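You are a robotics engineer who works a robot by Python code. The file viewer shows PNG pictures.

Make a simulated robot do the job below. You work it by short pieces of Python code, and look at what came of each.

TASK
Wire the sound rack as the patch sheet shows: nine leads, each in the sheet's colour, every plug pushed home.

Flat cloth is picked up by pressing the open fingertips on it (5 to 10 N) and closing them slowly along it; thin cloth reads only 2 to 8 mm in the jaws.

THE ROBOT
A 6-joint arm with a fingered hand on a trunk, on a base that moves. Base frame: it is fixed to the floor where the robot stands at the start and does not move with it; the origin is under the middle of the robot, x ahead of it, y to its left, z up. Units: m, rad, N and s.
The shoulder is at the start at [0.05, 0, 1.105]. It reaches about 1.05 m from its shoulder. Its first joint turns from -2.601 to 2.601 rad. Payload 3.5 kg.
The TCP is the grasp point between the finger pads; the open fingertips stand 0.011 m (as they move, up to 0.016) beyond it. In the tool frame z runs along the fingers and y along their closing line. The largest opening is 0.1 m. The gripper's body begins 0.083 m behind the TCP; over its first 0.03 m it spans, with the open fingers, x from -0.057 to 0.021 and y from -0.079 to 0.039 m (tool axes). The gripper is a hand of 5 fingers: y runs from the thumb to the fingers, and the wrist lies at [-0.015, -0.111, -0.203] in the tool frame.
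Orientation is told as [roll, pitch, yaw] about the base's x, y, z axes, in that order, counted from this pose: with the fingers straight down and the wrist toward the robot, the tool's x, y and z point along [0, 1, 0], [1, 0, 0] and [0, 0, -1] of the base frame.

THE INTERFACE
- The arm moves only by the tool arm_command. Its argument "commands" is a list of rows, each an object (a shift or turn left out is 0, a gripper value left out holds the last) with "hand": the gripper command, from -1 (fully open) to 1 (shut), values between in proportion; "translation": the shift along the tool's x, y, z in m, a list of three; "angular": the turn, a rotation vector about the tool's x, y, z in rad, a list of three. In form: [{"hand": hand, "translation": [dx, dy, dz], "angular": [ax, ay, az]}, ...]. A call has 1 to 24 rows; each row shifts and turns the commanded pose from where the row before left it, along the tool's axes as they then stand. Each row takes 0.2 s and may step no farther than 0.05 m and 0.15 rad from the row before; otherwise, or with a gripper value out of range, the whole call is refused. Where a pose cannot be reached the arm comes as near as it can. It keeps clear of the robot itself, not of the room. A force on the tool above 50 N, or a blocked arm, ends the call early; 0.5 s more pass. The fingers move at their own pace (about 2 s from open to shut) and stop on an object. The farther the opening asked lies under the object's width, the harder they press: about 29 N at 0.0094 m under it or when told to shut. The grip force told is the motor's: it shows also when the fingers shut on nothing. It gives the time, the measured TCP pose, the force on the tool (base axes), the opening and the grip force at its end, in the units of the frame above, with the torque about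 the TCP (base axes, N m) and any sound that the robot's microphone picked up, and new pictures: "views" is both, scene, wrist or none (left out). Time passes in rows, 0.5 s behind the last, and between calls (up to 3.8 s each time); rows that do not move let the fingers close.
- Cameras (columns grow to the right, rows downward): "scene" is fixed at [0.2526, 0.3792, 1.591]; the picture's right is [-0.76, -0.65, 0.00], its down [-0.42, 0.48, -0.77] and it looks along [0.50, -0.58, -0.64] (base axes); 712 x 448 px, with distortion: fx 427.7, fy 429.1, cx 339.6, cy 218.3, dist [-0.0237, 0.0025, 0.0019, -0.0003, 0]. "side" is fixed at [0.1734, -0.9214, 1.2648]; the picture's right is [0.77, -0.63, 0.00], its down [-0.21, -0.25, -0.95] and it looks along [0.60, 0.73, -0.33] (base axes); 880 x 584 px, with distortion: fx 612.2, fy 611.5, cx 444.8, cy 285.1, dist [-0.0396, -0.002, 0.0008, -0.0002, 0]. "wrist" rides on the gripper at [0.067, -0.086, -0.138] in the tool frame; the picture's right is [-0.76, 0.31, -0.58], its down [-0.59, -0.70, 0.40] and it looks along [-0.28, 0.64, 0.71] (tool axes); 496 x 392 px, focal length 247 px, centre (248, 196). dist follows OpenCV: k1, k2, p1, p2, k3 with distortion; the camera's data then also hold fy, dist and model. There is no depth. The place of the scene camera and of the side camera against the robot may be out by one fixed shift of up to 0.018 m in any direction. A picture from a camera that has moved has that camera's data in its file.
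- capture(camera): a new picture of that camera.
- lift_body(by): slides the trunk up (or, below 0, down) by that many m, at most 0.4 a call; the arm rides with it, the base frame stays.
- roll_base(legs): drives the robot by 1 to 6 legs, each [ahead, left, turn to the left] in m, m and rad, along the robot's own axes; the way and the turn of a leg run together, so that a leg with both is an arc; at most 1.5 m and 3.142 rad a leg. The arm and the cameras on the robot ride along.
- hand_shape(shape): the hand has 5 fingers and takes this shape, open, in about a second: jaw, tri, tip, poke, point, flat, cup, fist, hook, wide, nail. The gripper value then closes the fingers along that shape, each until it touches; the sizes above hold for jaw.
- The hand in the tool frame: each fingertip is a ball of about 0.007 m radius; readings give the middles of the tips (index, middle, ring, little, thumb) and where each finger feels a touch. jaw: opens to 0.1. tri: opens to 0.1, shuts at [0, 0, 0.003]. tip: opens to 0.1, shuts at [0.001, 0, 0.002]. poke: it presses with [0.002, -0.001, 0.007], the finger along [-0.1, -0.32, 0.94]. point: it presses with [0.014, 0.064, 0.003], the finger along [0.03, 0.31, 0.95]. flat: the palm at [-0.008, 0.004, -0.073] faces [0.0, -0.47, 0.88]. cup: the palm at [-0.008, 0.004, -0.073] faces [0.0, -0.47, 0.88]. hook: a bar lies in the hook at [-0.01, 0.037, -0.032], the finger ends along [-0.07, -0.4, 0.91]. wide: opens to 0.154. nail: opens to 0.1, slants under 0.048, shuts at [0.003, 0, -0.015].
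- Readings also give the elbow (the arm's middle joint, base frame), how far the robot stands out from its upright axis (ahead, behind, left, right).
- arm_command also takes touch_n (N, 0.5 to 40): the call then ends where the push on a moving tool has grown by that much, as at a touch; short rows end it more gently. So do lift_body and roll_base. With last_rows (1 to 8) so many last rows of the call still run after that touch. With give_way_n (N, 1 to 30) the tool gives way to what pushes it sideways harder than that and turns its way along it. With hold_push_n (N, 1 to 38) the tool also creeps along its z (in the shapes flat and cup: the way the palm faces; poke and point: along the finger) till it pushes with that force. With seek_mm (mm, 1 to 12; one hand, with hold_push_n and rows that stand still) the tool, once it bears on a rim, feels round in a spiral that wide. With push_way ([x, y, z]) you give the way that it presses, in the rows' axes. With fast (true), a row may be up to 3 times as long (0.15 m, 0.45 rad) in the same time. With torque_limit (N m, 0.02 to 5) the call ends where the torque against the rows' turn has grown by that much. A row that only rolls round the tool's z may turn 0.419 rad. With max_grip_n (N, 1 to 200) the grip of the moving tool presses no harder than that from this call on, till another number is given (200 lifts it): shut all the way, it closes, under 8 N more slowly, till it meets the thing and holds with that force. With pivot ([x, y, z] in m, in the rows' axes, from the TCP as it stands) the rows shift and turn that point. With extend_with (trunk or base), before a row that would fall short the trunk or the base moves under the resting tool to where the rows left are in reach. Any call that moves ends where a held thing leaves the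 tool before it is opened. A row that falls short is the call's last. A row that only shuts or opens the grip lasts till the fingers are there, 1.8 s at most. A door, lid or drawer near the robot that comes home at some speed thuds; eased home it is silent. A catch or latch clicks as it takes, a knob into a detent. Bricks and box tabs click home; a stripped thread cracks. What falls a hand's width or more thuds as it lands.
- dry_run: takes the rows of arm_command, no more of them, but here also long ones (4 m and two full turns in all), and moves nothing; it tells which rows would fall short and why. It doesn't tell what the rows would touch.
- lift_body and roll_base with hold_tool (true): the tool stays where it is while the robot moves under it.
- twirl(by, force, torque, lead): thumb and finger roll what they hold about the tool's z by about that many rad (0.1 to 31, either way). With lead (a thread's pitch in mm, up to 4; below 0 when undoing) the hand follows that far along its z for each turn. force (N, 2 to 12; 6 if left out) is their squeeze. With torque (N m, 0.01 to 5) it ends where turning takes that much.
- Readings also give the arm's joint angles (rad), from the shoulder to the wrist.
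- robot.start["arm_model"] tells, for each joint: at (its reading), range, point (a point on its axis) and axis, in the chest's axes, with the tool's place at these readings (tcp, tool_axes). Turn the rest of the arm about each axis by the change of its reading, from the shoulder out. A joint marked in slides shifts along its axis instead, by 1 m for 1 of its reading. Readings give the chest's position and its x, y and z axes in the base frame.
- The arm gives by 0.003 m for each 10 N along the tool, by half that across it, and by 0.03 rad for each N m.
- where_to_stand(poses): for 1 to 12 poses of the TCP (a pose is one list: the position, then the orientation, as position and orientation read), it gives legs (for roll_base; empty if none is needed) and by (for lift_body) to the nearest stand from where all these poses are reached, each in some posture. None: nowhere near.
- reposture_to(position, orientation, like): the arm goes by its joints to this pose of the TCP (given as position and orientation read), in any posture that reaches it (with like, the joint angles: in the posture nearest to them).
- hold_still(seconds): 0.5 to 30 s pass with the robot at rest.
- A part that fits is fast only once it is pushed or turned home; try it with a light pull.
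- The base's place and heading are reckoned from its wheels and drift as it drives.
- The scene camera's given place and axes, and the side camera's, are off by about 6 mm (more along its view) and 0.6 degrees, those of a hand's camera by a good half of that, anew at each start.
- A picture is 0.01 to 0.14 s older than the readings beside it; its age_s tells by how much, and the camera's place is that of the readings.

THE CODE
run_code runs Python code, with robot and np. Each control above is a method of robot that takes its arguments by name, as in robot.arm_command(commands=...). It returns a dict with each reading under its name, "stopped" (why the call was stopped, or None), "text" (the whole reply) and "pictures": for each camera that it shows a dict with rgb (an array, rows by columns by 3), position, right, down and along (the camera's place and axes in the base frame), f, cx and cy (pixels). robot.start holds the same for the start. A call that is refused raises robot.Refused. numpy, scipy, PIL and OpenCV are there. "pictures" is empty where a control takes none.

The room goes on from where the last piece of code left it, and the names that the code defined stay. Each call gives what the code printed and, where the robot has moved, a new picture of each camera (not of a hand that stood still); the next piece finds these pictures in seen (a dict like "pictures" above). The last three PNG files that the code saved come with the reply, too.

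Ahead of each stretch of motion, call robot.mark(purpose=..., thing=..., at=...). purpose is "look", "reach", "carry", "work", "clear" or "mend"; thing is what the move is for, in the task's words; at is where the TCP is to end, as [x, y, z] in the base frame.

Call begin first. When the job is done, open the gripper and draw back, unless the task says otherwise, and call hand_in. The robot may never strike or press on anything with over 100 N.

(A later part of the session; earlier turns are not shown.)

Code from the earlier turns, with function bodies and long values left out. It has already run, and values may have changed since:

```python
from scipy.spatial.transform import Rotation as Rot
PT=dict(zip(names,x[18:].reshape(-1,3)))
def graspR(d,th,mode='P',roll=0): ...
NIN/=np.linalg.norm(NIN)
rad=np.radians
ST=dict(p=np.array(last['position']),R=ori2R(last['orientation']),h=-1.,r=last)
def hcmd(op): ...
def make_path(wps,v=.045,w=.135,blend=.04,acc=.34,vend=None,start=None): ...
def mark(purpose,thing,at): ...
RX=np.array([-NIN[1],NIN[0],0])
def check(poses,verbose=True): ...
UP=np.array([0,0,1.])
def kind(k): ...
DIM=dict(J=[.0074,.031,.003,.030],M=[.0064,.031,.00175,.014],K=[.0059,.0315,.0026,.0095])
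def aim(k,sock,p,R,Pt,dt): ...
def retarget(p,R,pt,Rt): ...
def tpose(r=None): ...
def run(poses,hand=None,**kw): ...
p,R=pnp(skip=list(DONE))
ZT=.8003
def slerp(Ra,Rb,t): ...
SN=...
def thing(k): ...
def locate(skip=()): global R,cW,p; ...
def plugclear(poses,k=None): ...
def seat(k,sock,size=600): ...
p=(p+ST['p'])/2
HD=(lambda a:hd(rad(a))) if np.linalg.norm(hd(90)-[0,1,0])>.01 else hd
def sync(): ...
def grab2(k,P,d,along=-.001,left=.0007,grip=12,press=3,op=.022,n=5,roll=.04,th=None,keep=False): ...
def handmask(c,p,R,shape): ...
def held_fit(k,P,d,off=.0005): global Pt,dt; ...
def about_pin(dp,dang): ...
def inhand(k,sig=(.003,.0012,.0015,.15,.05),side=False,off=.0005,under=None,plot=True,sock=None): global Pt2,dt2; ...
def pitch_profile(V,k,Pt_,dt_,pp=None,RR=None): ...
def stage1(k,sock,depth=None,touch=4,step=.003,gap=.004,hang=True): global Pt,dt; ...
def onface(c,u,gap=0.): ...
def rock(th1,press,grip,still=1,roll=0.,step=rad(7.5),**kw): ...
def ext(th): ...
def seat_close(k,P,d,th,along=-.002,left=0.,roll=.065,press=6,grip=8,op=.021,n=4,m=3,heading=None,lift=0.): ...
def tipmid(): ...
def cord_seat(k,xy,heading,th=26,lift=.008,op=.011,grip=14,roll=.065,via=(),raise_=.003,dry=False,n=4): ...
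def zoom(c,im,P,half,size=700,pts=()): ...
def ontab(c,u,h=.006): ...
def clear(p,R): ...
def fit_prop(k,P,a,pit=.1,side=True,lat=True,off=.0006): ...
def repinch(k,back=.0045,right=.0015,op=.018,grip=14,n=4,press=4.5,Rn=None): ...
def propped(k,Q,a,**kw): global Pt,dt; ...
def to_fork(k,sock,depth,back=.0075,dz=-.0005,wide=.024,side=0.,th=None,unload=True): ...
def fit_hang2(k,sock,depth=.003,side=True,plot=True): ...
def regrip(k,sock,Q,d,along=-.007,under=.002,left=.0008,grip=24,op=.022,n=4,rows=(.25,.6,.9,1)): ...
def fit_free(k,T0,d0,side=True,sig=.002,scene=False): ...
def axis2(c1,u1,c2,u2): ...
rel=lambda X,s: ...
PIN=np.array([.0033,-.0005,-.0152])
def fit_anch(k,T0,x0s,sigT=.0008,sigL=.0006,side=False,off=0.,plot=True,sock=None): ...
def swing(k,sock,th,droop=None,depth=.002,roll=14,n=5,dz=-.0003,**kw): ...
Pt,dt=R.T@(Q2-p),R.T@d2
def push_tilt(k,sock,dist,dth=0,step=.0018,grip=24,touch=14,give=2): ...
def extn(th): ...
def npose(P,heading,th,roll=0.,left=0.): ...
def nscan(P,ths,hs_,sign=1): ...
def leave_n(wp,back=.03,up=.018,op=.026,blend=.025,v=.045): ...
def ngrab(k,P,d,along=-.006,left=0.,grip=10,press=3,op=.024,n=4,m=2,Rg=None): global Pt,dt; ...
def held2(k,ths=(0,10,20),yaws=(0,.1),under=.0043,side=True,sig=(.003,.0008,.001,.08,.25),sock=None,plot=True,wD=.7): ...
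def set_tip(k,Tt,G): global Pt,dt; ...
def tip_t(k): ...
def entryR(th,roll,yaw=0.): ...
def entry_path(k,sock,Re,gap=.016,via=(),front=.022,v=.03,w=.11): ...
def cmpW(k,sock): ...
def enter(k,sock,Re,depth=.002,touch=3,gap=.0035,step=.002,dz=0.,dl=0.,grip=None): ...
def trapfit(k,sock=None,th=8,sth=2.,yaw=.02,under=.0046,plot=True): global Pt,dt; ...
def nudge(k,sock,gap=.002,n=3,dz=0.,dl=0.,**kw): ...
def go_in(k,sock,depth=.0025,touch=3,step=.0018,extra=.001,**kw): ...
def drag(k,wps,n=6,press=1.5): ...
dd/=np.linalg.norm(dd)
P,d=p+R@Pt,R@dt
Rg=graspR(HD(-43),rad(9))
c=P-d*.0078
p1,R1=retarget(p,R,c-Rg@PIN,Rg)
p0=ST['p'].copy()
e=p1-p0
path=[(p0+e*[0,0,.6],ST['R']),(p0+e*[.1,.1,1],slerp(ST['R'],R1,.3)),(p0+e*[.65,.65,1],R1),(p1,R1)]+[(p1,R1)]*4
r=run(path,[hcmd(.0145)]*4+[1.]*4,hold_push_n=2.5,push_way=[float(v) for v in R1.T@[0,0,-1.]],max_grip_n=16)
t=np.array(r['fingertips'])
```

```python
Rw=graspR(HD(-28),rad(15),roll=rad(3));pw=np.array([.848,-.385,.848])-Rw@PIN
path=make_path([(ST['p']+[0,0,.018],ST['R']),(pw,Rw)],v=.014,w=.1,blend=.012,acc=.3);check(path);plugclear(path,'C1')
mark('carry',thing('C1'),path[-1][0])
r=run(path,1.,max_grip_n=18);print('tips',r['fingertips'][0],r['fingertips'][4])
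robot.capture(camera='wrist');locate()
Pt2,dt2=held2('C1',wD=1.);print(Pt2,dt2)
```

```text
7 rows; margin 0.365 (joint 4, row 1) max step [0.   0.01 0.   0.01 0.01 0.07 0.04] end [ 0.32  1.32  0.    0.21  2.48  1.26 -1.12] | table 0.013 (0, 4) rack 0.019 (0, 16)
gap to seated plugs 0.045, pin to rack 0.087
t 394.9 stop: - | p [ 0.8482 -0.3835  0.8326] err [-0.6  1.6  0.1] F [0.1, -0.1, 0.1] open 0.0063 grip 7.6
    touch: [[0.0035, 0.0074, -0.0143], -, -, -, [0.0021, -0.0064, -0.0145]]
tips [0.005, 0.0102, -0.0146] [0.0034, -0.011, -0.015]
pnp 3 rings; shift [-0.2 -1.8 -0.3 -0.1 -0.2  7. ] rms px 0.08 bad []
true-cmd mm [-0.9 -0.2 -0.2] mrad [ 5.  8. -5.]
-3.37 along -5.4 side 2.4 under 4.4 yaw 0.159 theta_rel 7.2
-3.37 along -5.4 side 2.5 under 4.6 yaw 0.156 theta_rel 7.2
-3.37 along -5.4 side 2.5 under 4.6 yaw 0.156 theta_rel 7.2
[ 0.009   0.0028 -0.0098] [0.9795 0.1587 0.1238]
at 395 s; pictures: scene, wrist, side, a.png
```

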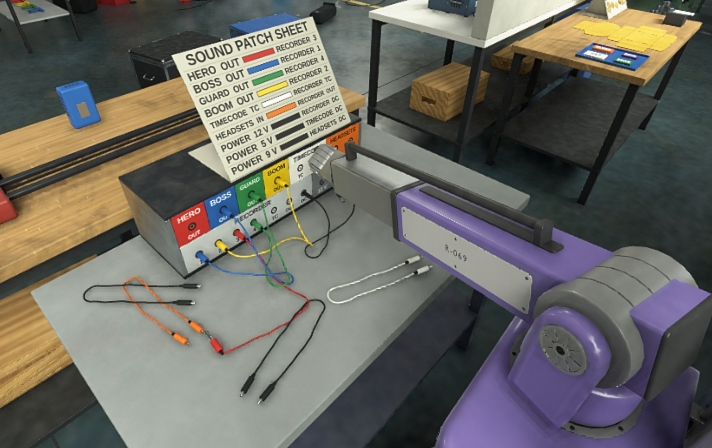

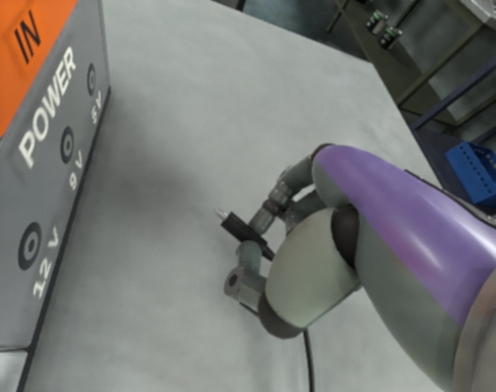

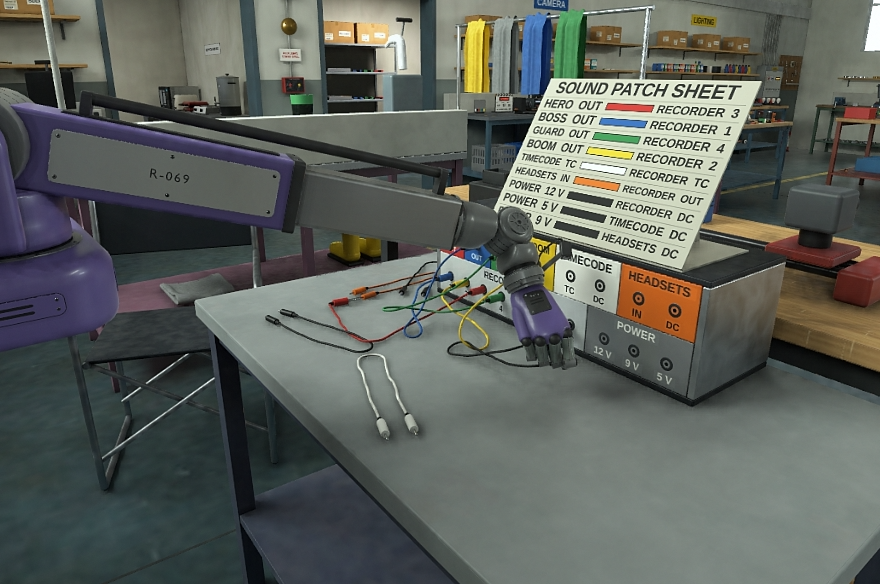

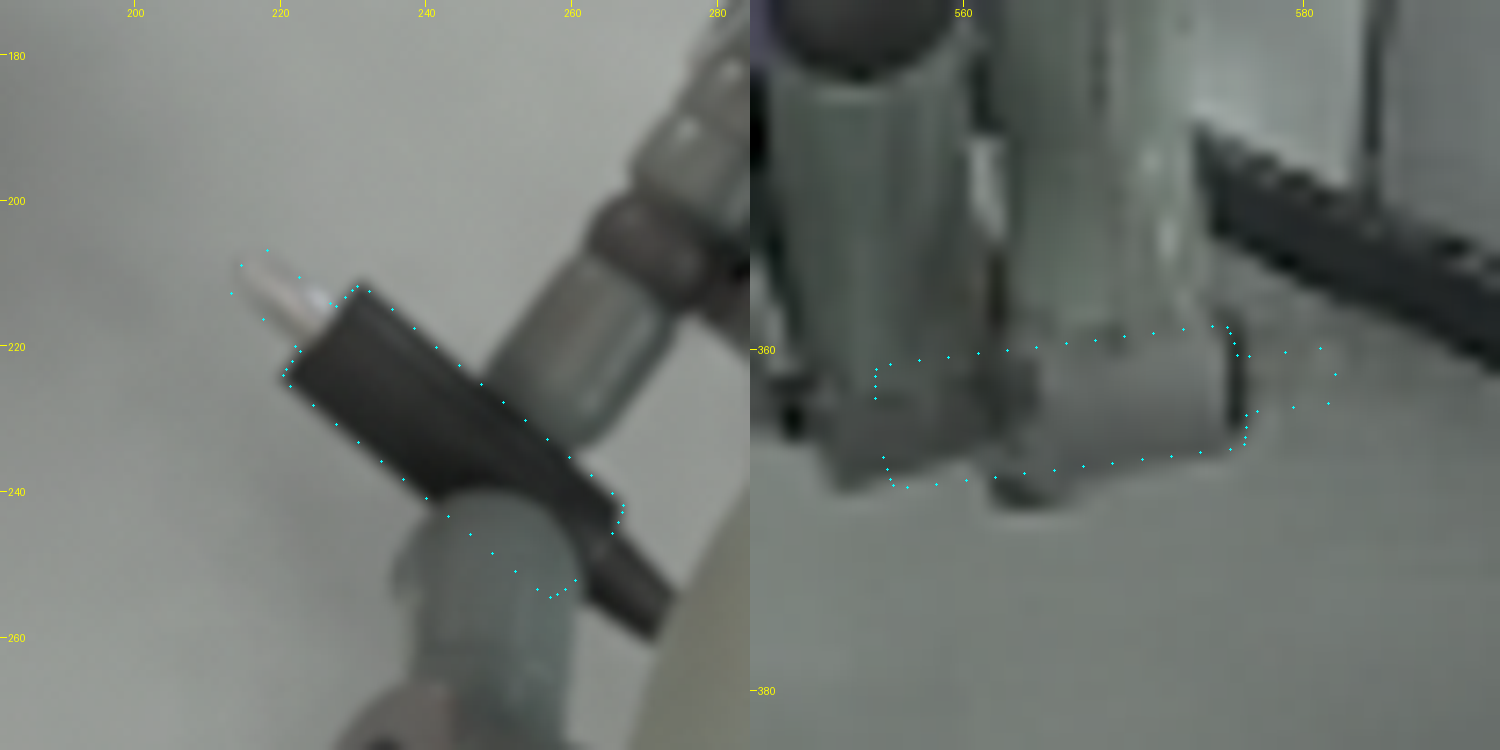

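```python
def priorfit(k,sock=None,th=None,yaw=None,under=None,sth=2.5,syaw=.035,sside=.0006,plot=True):
    """wrist-only fit that leans on the last known pose"""
    global Pt,dt
    mid=tipmid();al=(Pt-mid)@dt;th=np.degrees(np.arctan2(dt[2],dt[0])) if th is None else th;yaw=dt[1] if yaw is None else yaw
    if under is None: under=(Pt-mid)@np.array([-np.sin(rad(th)),0,np.cos(rad(th))])
    dt=np.array([np.cos(rad(th)),0,np.sin(rad(th))]);Pt=mid+dt*al
    Pt,dt=held2(k,ths=(th,),yaws=(yaw,),side=False,sig=(.004,sside,.0007,syaw,rad(sth)),sock=sock,under=under,plot=plot)
Pt,dt=Pt2,dt2
priorfit('C1',th=5.5,yaw=.14,under=.004,plot=False)
sync();Re=entryR(20,7,8);print('plug axis left/up',(Re@dt)@RX,(Re@dt)[2])
path=entry_path('C1','P12',Re,gap=.012)
mark('carry',thing('C1'),path[-1][0])
r=run(path,1.);print('tips',r['fingertips'][0],r['fingertips'][4])
robot.capture(camera='wrist');locate();priorfit('C1','P12')
```

```text
-2.241 along -5.8 side 1.2 under 2.9 yaw 0.148 theta_rel 5.6
plug axis left/up -0.04172350196875539 0.22655734926464022
10 rows; margin 0.172 (joint 4, row 8) max step [0.01 0.   0.   0.01 0.05 0.08 0.11] end [ 0.37  1.32  0.    0.21  2.69  0.85 -1.68] | table 0.046 (8, 11) rack 0.022 (9, 16)
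gap to seated plugs 0.028, pin to rack 0.012
t 397.3 stop: - | p [ 0.9197 -0.3745  0.8317] err [ 0.7  0.2 -1. ] F [-0.5, 0.0, -1.3] open 0.0063 grip 7.8
    touch: [[0.0052, 0.0059, -0.0144], -, -, -, [0.0036, -0.0061, -0.0125]]
tips [0.005, 0.0102, -0.0146] [0.0038, -0.0114, -0.0167]
pnp 4 rings; shift [-1.  -0.1  0.1 -1.1  1.  -0.2] rms px 0.06 bad []
true-cmd mm [-0.3  0.1 -0.9] mrad [2. 1. 2.]
-1.922 along -6.2 side 0.7 under 3.2 yaw 0.134 theta_rel 6.3
tip: gap 11.9 left 1.2 up -0.4 mm; axis left -0.024 up 0.216
at 397 s; pictures: scene, wrist, side, a.png
```

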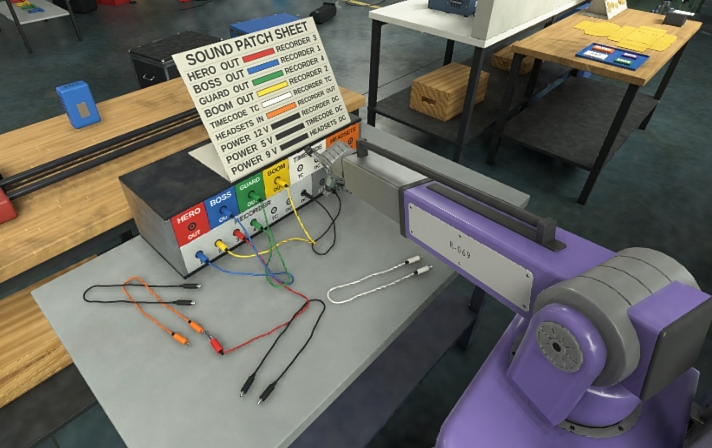

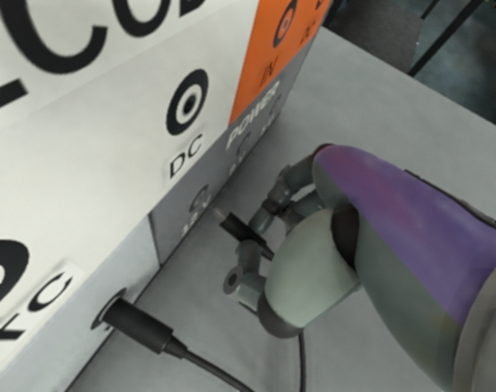

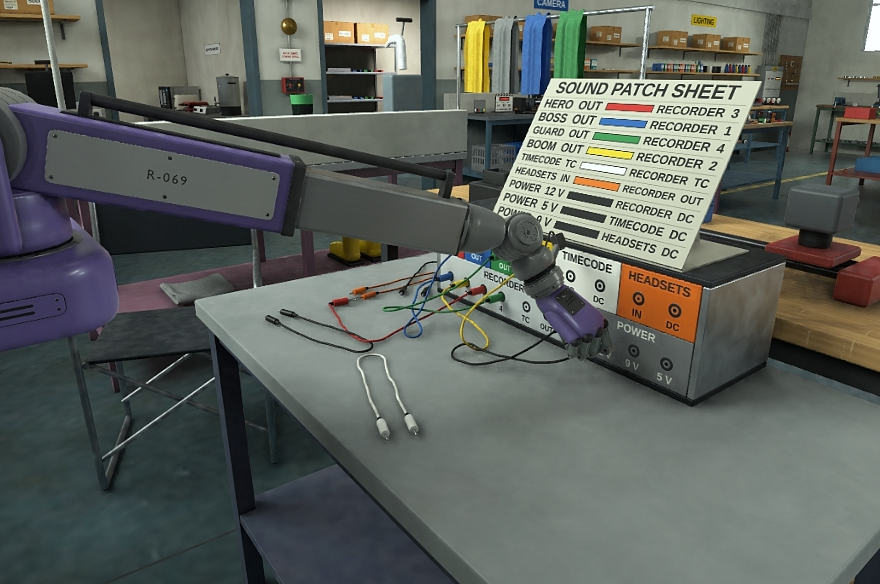

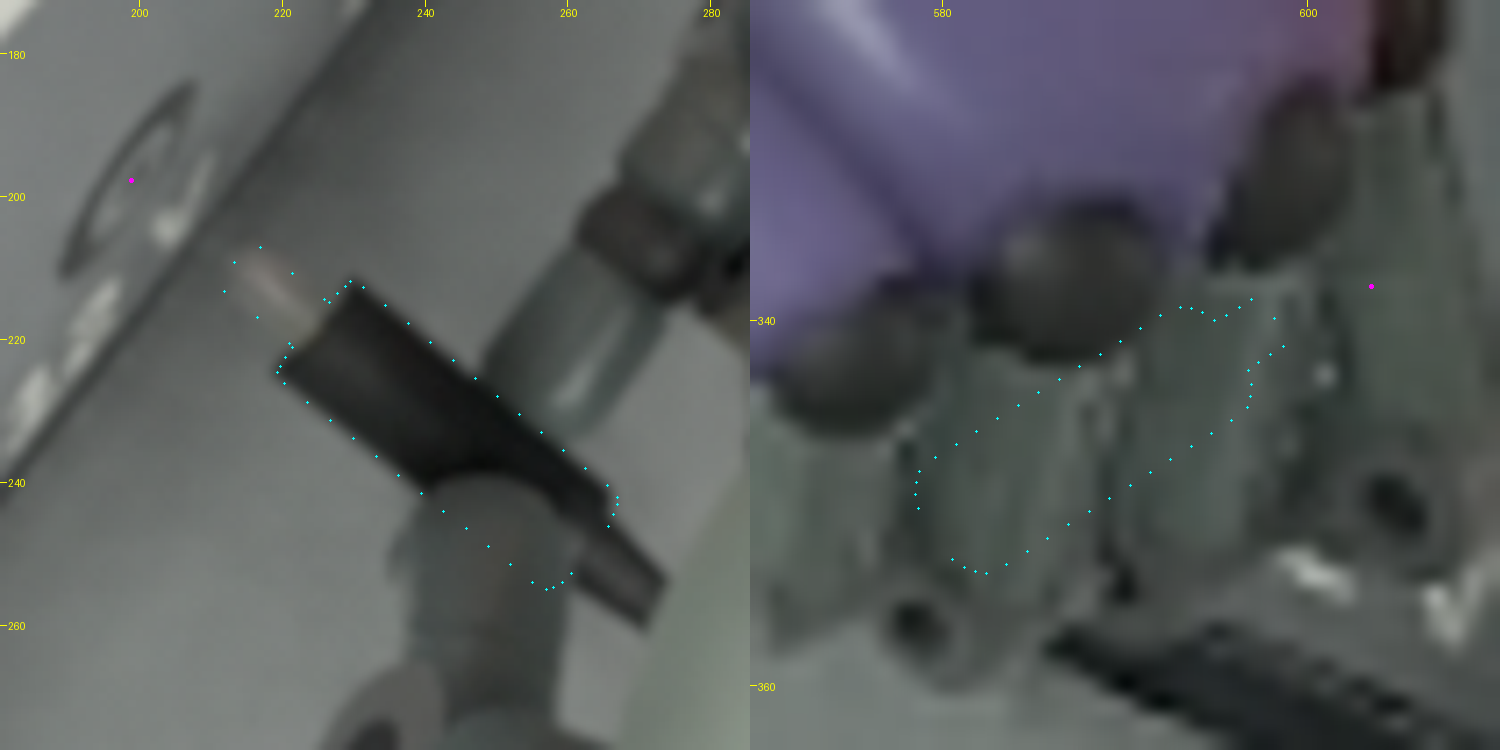

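```python
def close_in(k,sock,gap=.002,dz=.0012,dl=0.,n=3,**kw):
    T=p+R@tip_t(k);e=PT[sock]-NIN*gap+UP*dz+RX*dl-T;al=NIN*(e@NIN);lat=e-al;p0=ST['p'].copy();fs=[.4,.8,1] if n==3 else (np.arange(n)+1)/n
    path=[(p0+al*f+lat*min(1,f*1.6),ST['R']) for f in fs];check(path[-1:])
    mark('work',thing(k)+' into '+SN[sock],path[-1][0]);off=p-tpose(ST['r'])[0]
    r=run(path,1.);print('tips',r['fingertips'][0],r['fingertips'][4])
    robot.capture(camera='wrist');locate(skip=[sock]);print('by the joints:',end=' ');aim(k,sock,tpose(r)[0]+off,R,Pt,dt);priorfit(k,sock,**kw)
    print('lens',rel(p+R@np.array([.067,-.086,-.138]),sock))
print(tip_t('C1'))
close_in('C1','P12',gap=.0022)
```

```text
[ 0.035   0.0043 -0.0091]
1 rows; margin 0.172 (joint 4, row 0) max step [0.   0.01 0.   0.01 0.   0.01 0.01] end [ 0.37  1.33  0.    0.22  2.69  0.86 -1.68] | table 0.048 (0, 11) rack 0.013 (0, 16)
t 398.4 stop: - | p [ 0.9288 -0.3752  0.8335] err [ 0.2  1.2 -0.8] F [0.0, -0.1, 0.0] open 0.0063 grip 8.2
    touch: [[0.0041, 0.0056, -0.0147], -, -, -, [0.0029, -0.0062, -0.0126]]
tips [0.005, 0.0102, -0.0146] [0.0038, -0.0114, -0.0167]
pnp 1 rings; shift [ 0.1  0.2 -0.1 -0.  -0.  -0. ] rms px 0.00 bad []
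true-cmd mm [ 0.3  1.3 -0.8] mrad [ 2. -1.  3.]
by the joints: tip: gap 2.8 left 1.0 up 1.5 mm; axis left -0.024 up 0.218
-1.885 along -6.3 side 0.5 under 2.9 yaw 0.133 theta_rel 6.3
tip: gap 1.7 left 1.4 up 1.6 mm; axis left -0.023 up 0.217
lens [ 26.1  71.8 143.5]
at 398 s; pictures: scene, wrist, side, a.png
```

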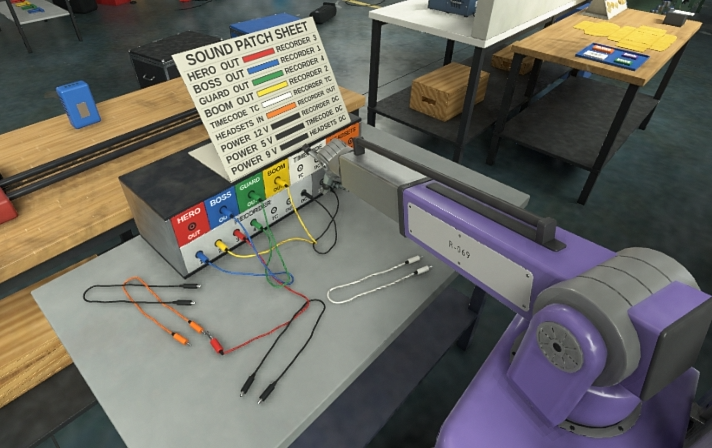

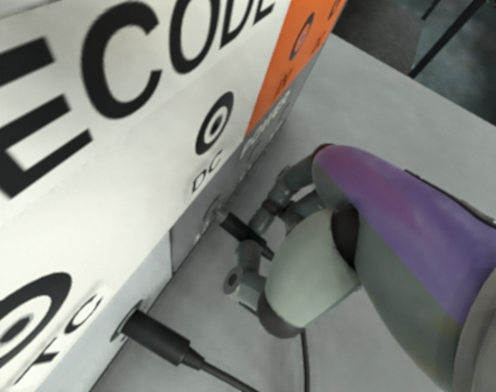

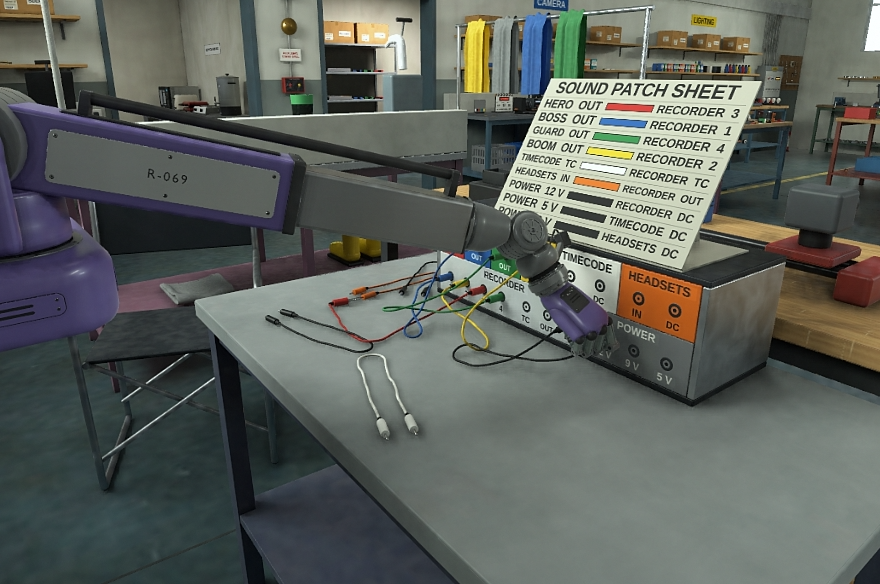

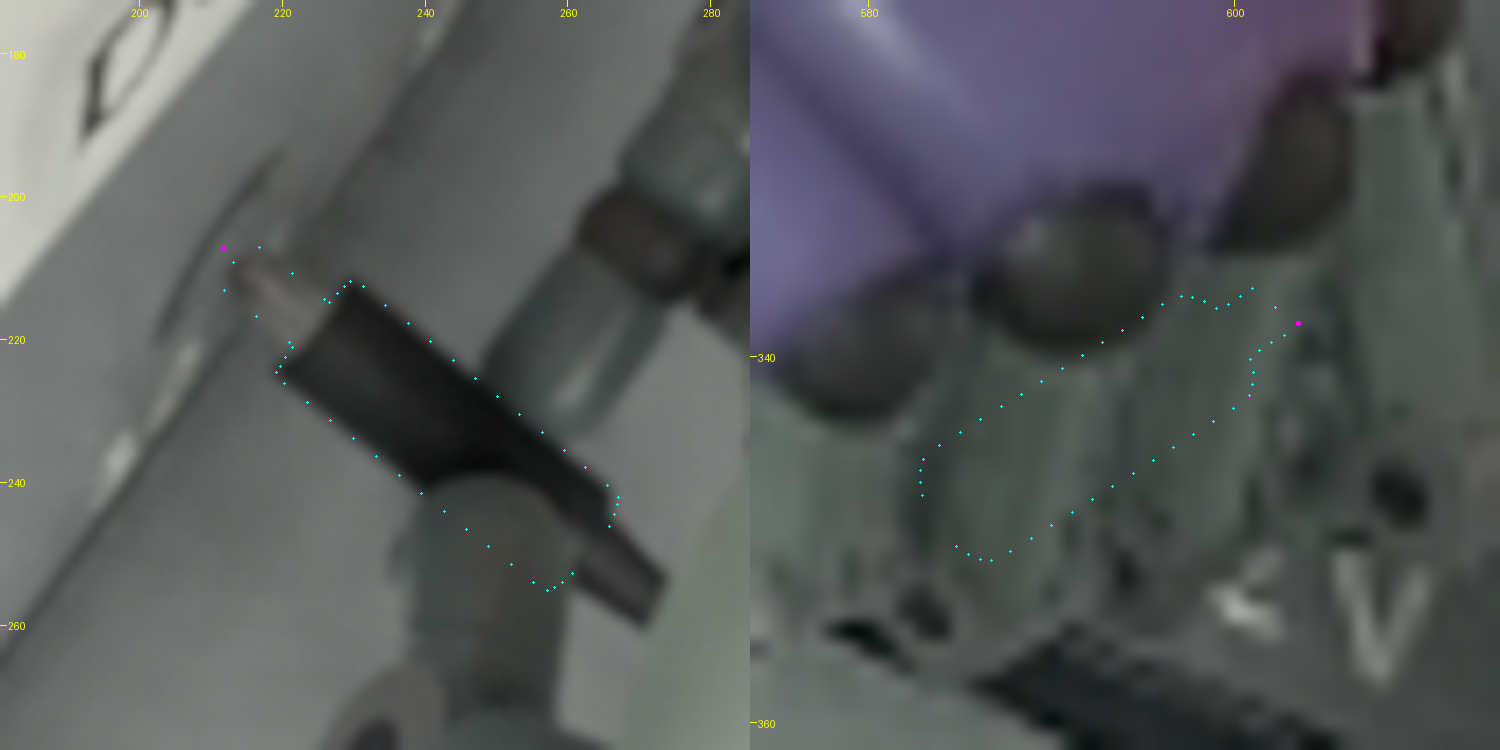

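```python
def hook(k,sock,gap=None,left=None,up=None,depth=.002,drop=.0036,grip=12,**kw):
    e=p+R@tip_t(k)-PT[sock];gap=-e@NIN if gap is None else gap;left=e@RX if left is None else left;up=e[2] if up is None else up
    p0=ST['p']-RX*left+UP*min(.001,max(0,.0012-up));drop=drop+max(0,up-.0015)
    path=[(p0+NIN*(gap+depth*a)-UP*drop*b,ST['R']) for a,b in((0,0),(.4,.3),(.75,.65),(1,1))]
    mark('work',thing(k)+' into '+SN[sock],path[-1][0]);off=p-tpose(ST['r'])[0]
    r=run(path,1.,max_grip_n=grip);print('tips',r['fingertips'][0],r['fingertips'][4],r['wrist_torque'])
    robot.capture(camera='wrist');locate(skip=[sock]);print('by the joints:',end=' ');aim(k,sock,tpose(r)[0]+off,R,Pt,dt);priorfit(k,sock,**kw)
hook('C1','P12',gap=.0022,left=.0012)
```

```text
t 399.5 stop: - | p [ 0.931  -0.3766  0.8292] err [-1.8  1.1 -1.4] F [-0.3, 0.6, 1.1] open 0.0063 grip 5.6
    touch: [[0.0041, 0.0059, -0.0137], -, -, -, [0.0025, -0.0041, -0.0116]]
tips [0.005, 0.0102, -0.0146] [0.0038, -0.0114, -0.0167] [-0.02, -0.01, 0.02]
pnp 1 rings; shift [ 0.5 -0.7  0.9  0.2 -0.   0.1] rms px 0.00 bad []
true-cmd mm [-1.3  0.5 -0.5] mrad [ 2. -1.  4.]
by the joints: tip: gap -0.6 left 0.1 up -2.7 mm; axis left -0.022 up 0.217
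-1.856 along -5.5 side 0.3 under 2.8 yaw 0.136 theta_rel 5.2
tip: gap -0.1 left -0.6 up -1.3 mm; axis left -0.028 up 0.235
at 400 s; pictures: scene, wrist, side, a.png
```

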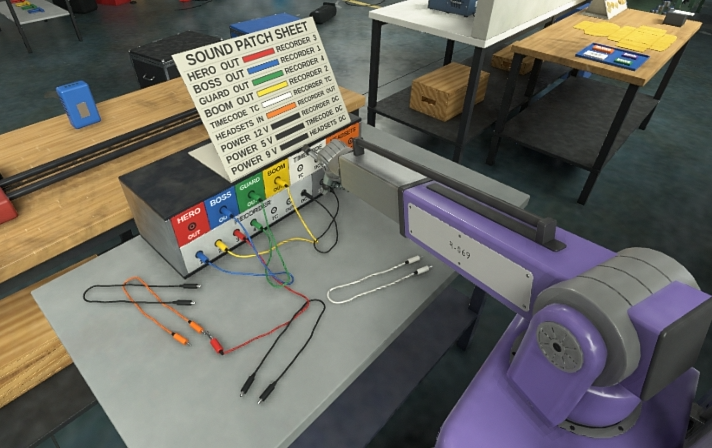

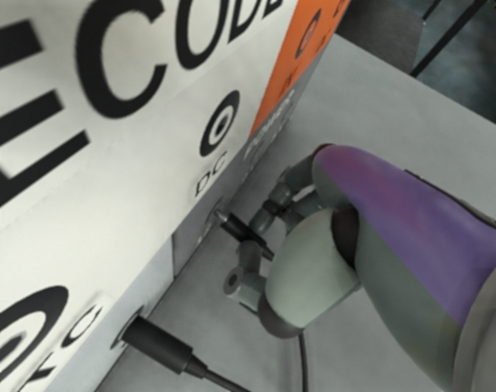

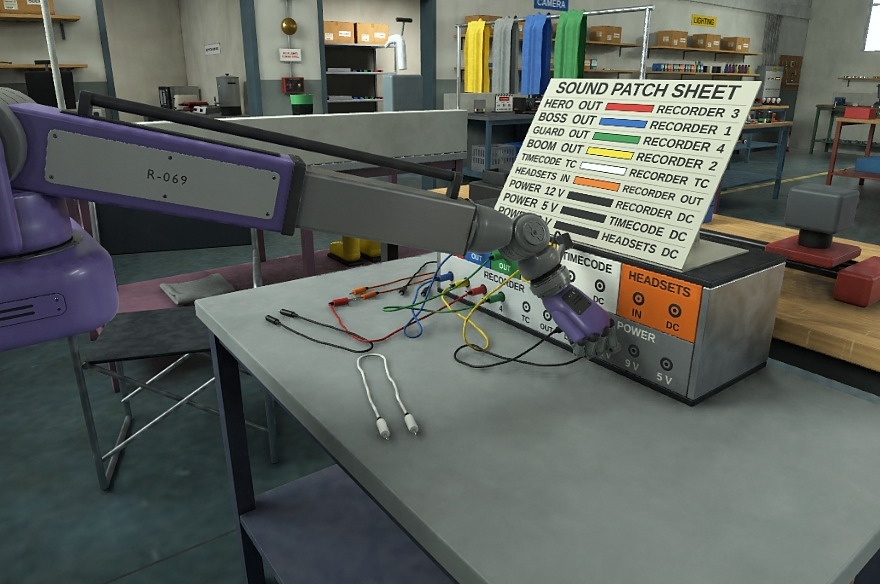

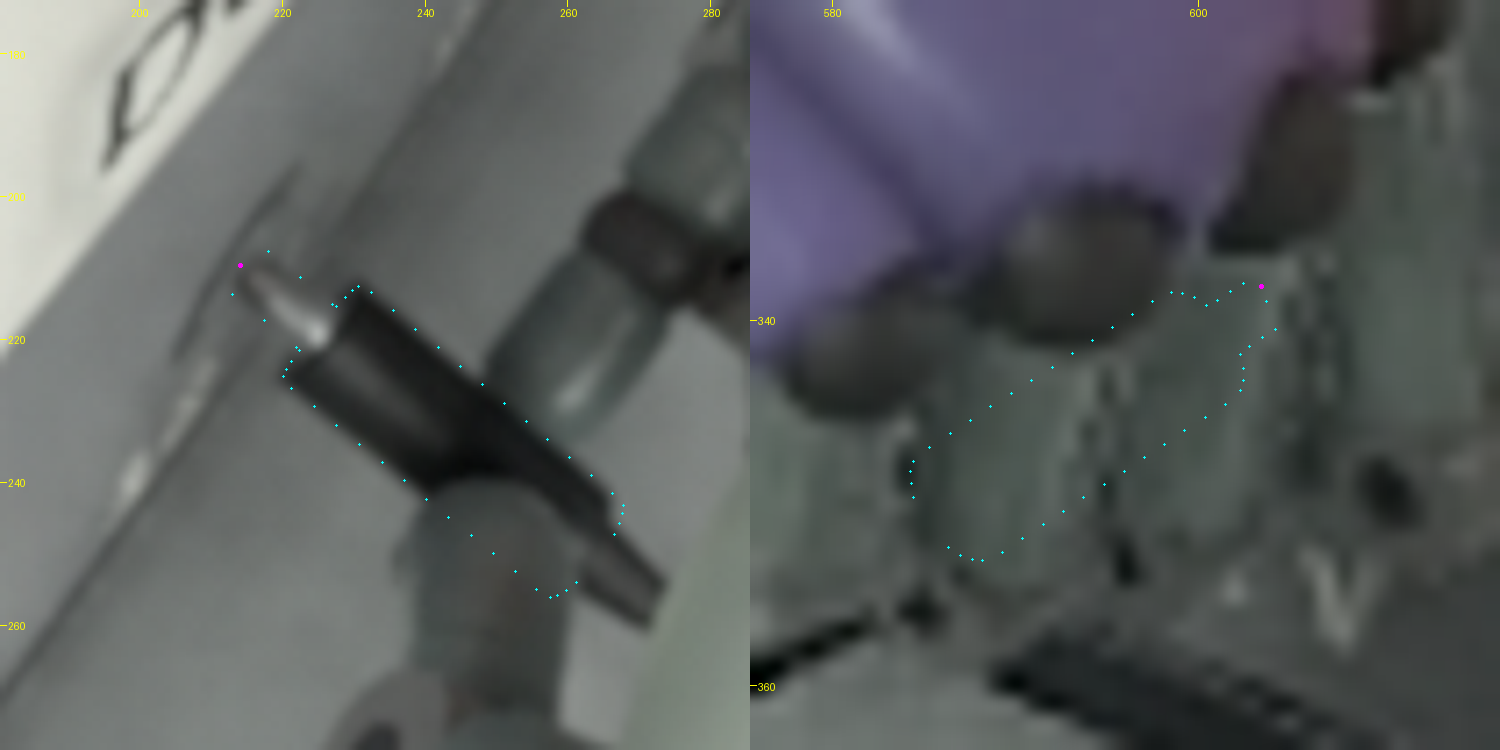

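```python
def level(k,sock,th=23,roll=12,yaw=2,depth=.0027,n=6,pre=.0015,droop=-.5,grip=None):
    dm=DIM[kind(k)];G=Pt+dt*((tipmid()-Pt)@dt);Tt=tip_t(k);L=np.linalg.norm(Tt-G)
    R1=entryR(th,roll,yaw);T0=p+R@Tt;T1=PT[sock]+NIN*depth;d0=R@dt;d1=NIN*np.cos(rad(droop))+UP*np.sin(rad(droop));path=[]
    path.append(retarget(p,R,T0+NIN*pre-d0*L-R@G,R))
    for i in range(n-1):
        f=(i+1)/(n-1);Rn=slerp(R,R1,f);d=d0+(d1-d0)*f;d/=np.linalg.norm(d);Ta=T0+NIN*pre
        path.append(retarget(p,R,Ta+(T1-Ta)*f-d*L-Rn@G,Rn))
    check(path);plugclear(path);mark('work',thing(k)+' into '+SN[sock],path[-1][0])
    r=run(path,1.,**(dict(max_grip_n=grip) if grip else {}));print('tips',r['fingertips'][0],r['fingertips'][4],r['wrist_torque'])
    robot.capture(camera='wrist');locate(skip=[sock]);print('lens',rel(p+R@np.array([.067,-.086,-.138]),sock))
    return anchored(k,sock,depth,[(0,0),(0,.1),(-.05,.25)])
def anchored(k,sock,depth,x0s,plot=True):
    global Pt,dt
    Q,d=fit_anch(k,PT[sock]+NIN*depth,x0s,sigT=(.0015,.0006,.0006),sock=sock,off=.0005,plot=plot);Pt,dt=R.T@(Q-p),R.T@d;aim(k,sock,p,R,Pt,dt);return Q,d
anchored('C1','P12',.0003,[(-.03,.25),(0,.33)],plot=False)
Q,d=level('C1','P12',yaw=4)
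```

```text
-1.877 [-0.0005  0.0001 -0.      0.0073  0.313 ]
-1.877 [-0.0005  0.0001 -0.      0.0064  0.312 ]
droop 17.3; pinch along -5.4 above axis 3.5 mm; theta_rel 1.8 [ 0.0096  0.0006 -0.012 ] [0.9952 0.0925 0.0314]
tip: gap 0.2 left 0.1 up -0.0 mm; axis left 0.006 up 0.298
6 rows; margin 0.093 (joint 4, row 5) max step [0.   0.   0.   0.   0.02 0.   0.01] end [ 0.38  1.34  0.    0.23  2.77  0.88 -1.63] | table 0.044 (0, 11) rack 0.007 (0, 16)
gap to seated plugs 0.027, pin to rack 9.000
t 401.2 stop: - | p [ 0.9346 -0.3768  0.8391] err [-0.4 -0.2 -1.1] F [-3.5, 0.5, -1.3] open 0.0045 grip 11.9
    touch: [[0.0048, 0.0055, -0.0149], -, -, -, [0.0028, -0.0058, -0.0115]]
tips [0.005, 0.009, -0.0147] [0.003, -0.0103, -0.0157] [-0.01, -0.02, -0.03]
pnp 1 rings; shift [-0.3  0.1 -0.2 -0.   0.1 -0. ] rms px 0.00 bad []
true-cmd mm [-0.8 -0.  -1.3] mrad [-6.  1.  2.]
lens [ 22.3  56.3 154.3]
-2.117 [-0.001   0.0002 -0.      0.0171  0.0328]
-2.117 [-0.001   0.0002 -0.      0.0172  0.033 ]
-2.117 [-0.001   0.0002 -0.0001  0.0172  0.033 ]
droop 1.9; pinch along -5.2 above axis 3.3 mm; theta_rel 20.4 [ 0.0077  0.0003 -0.0103] [0.9362 0.0428 0.349 ]
tip: gap -1.7 left 0.2 up -0.0 mm; axis left 0.017 up 0.033
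at 401 s; pictures: scene, wrist, side, a.png
```

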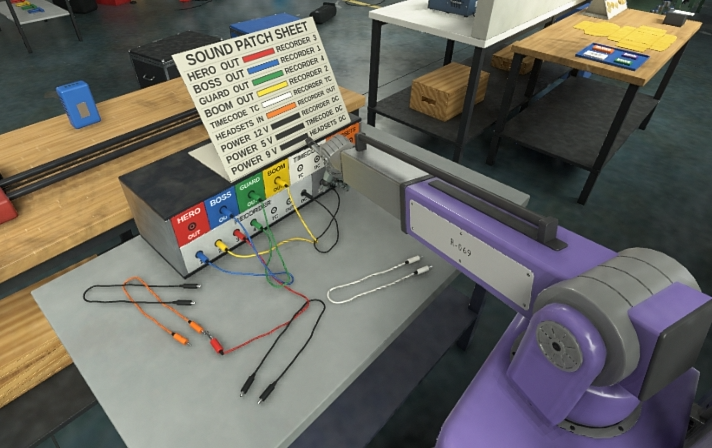

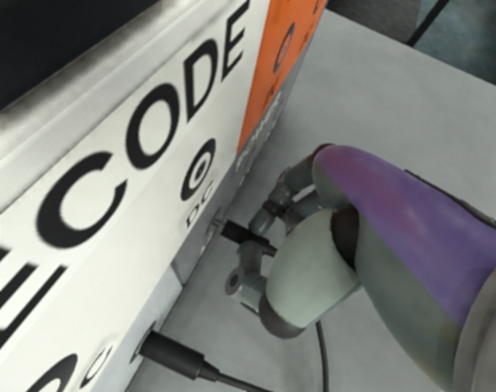

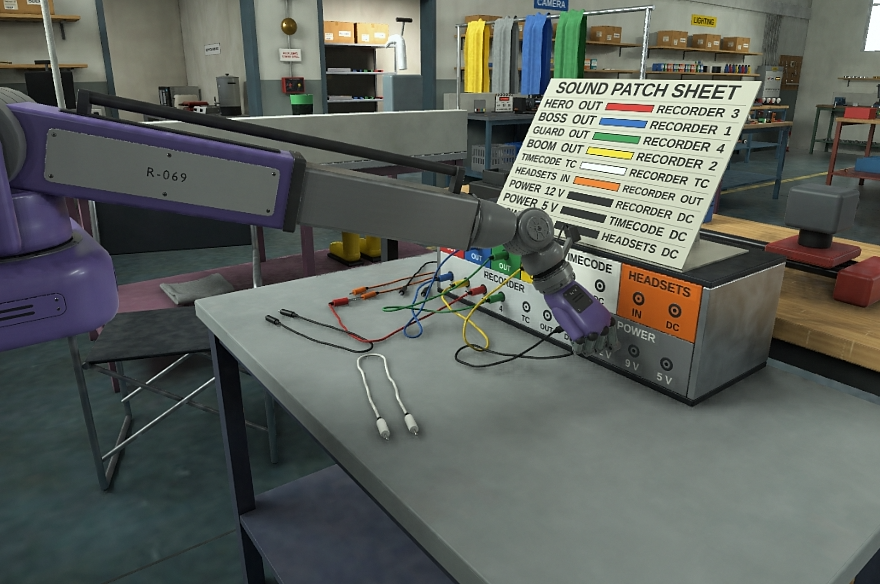

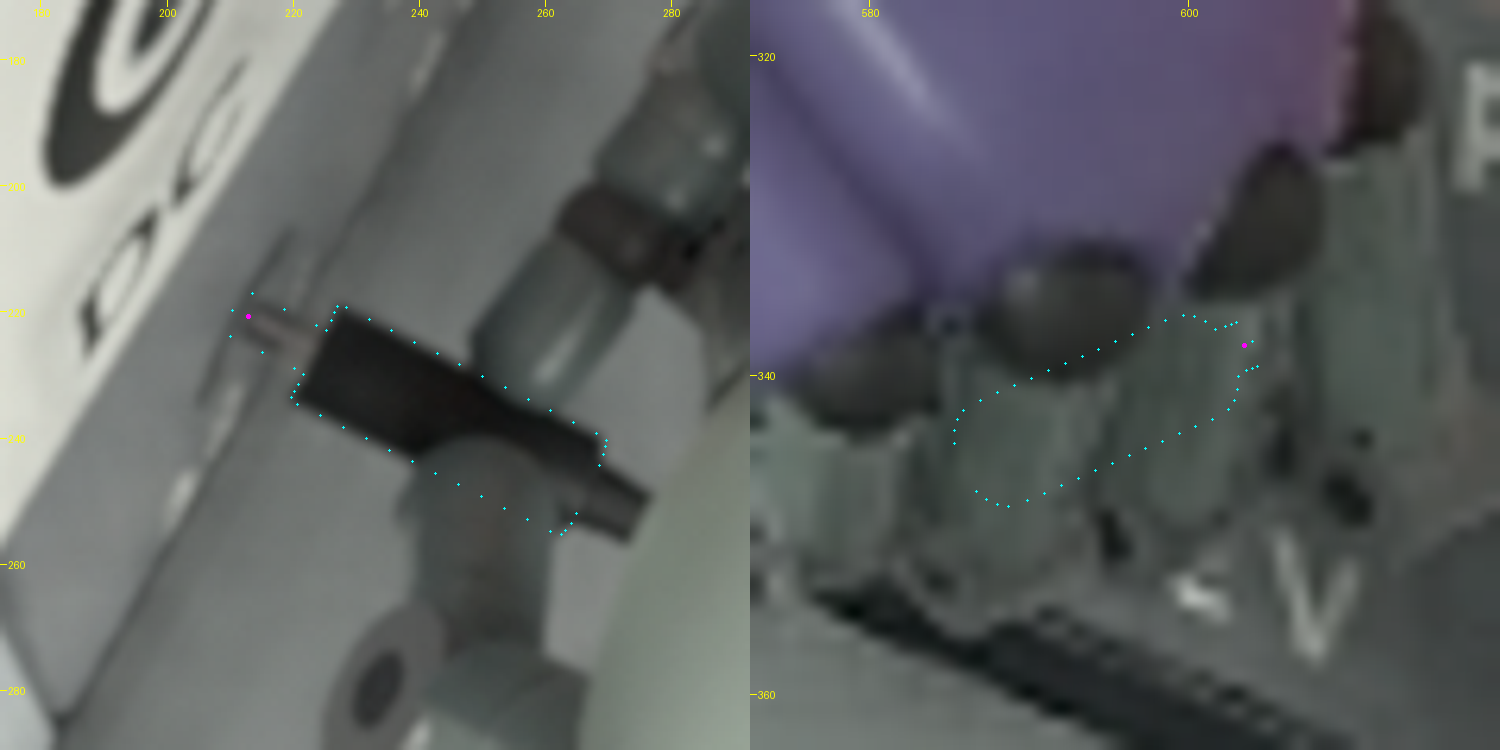

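```python
def push_n(k,sock,dist,dth=0,up=0.,left=0.,step=.002,grip=19,touch=12,give=2):
    n=int(np.ceil(dist/step));G=tipmid()+[0,0,.0045];c0=ST['p']+ST['R']@G;path=[]
    for i in range(n):
        f=(i+1)/n;Rn=Rot.from_rotvec(-RX*rad(dth)*f).as_matrix()@ST['R'];path.append((c0+NIN*dist*f+(UP*up+RX*left)*min(1,(i+1)/2)-Rn@G,Rn))
    check(path[-1:]);mark('work',thing(k)+' into '+SN[sock],path[-1][0])
    r=run(path,hand=1.,give_way_n=give,touch_n=touch,max_grip_n=grip);print('tips',r['fingertips'][0],r['fingertips'][4],r['wrist_torque'])
    robot.capture(camera='wrist');locate(skip=[sock]);seat(k,sock,size=750);print('lens',rel(p+R@np.array([.067,-.086,-.138]),sock),'theta %.1f'%np.degrees(np.arcsin(R[:,2]@NIN)));return r
r=push_n('C1','P12',.009,up=.0012,left=.0004,touch=10)
```

```text
1 rows; margin 0.095 (joint 4, row 0) max step [0.   0.01 0.   0.01 0.   0.01 0.  ] end [ 0.38  1.35  0.    0.24  2.77  0.89 -1.62] | table 0.050 (0, 11) rack 0.008 (0, 16)
t 402.8 stop: - | p [ 0.9408 -0.3782  0.8415] err [-3.2 -1.6  0.1] F [-9.8, -1.0, -0.4] open 0.0035 grip 18.9
    touch: [[0.002, 0.0062, -0.0122], -, -, -, [-0.0003, -0.0048, -0.0119]]
tips [0.0037, 0.0086, -0.0165] [0.0007, -0.0101, -0.0153] [0.04, -0.08, -0.05]
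pnp 2 rings; shift [-0.6  0.9  0.3 -0.4  0.2  0.2] rms px 0.03 bad []
true-cmd mm [-3.9 -0.7  0.3] mrad [-6.  1. -0.]
fingertip back/left/up from the socket [23.  -9.9  4.4]
fingertip back/left/up from the socket [26.6  8.6  5.9]
lens [ 16.2  56.  157.1] theta 22.1
at 403 s; pictures: scene, wrist, side, a.png
```

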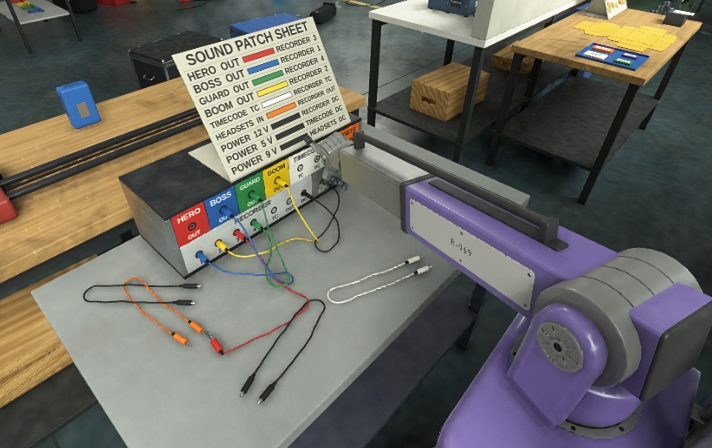

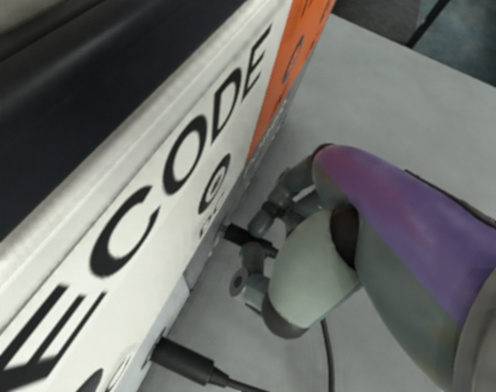

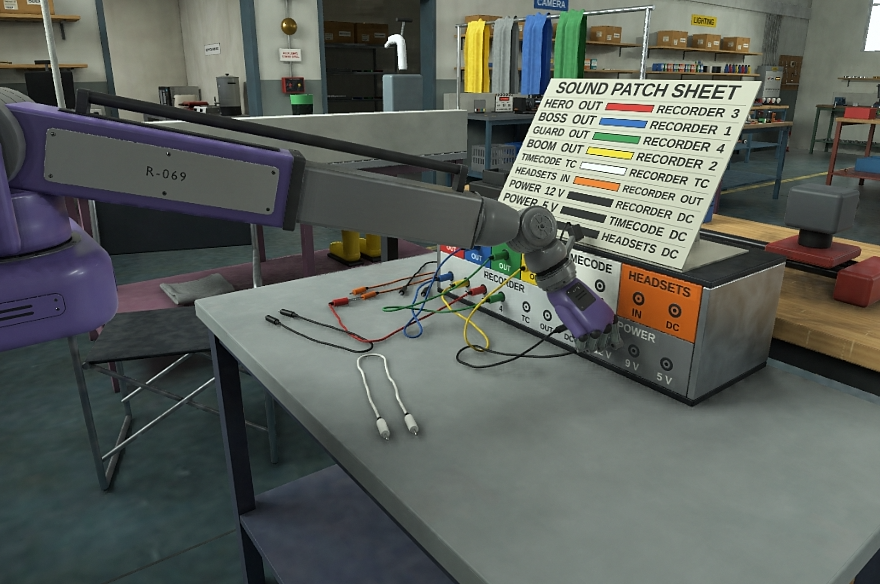

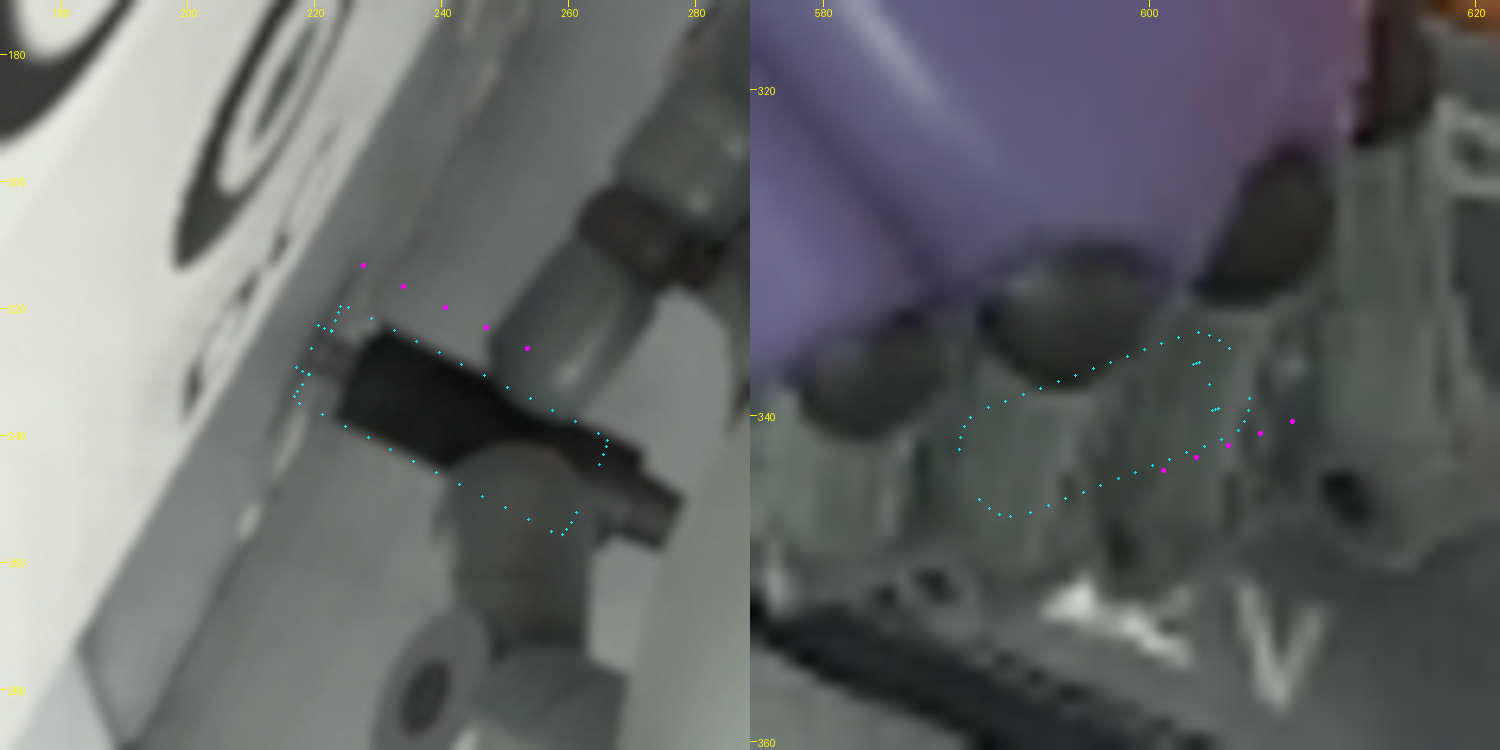

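```python
r=push_n('C1','P12',.008,dth=.5,grip=24,touch=12)
```

```text
1 rows; margin 0.095 (joint 4, row 0) max step [0.   0.   0.   0.01 0.01 0.   0.  ] end [ 0.37  1.35  0.    0.24  2.77  0.88 -1.62] | table 0.050 (0, 11) rack 0.003 (0, 16)
t 404.0 stop: - | p [ 0.9458 -0.3777  0.8418] err [-6.3 -0.7  0.4] F [-18.0, 0.3, 1.0] open 0.0035 grip 24.1
    touch: [[0.002, 0.0067, -0.0114], -, -, -, [-0.0003, -0.0044, -0.0115]]
    heard: snap
tips [0.0037, 0.0086, -0.0165] [-0.0005, -0.011, -0.0152] [-0.01, -0.15, -0.1]
pnp 2 rings; shift [-0.2  0.6  0.6 -0.5  0.2  0.7] rms px 0.06 bad []
true-cmd mm [-6.6 -0.1  1. ] mrad [ 1. -1. -4.]
fingertip back/left/up from the socket [17.9 -9.6  4.9]
fingertip back/left/up from the socket [22.5  9.9  6.1]
lens [ 12.4  55.2 158.1] theta 22.7
at 404 s; pictures: scene, wrist, side, a.png
```

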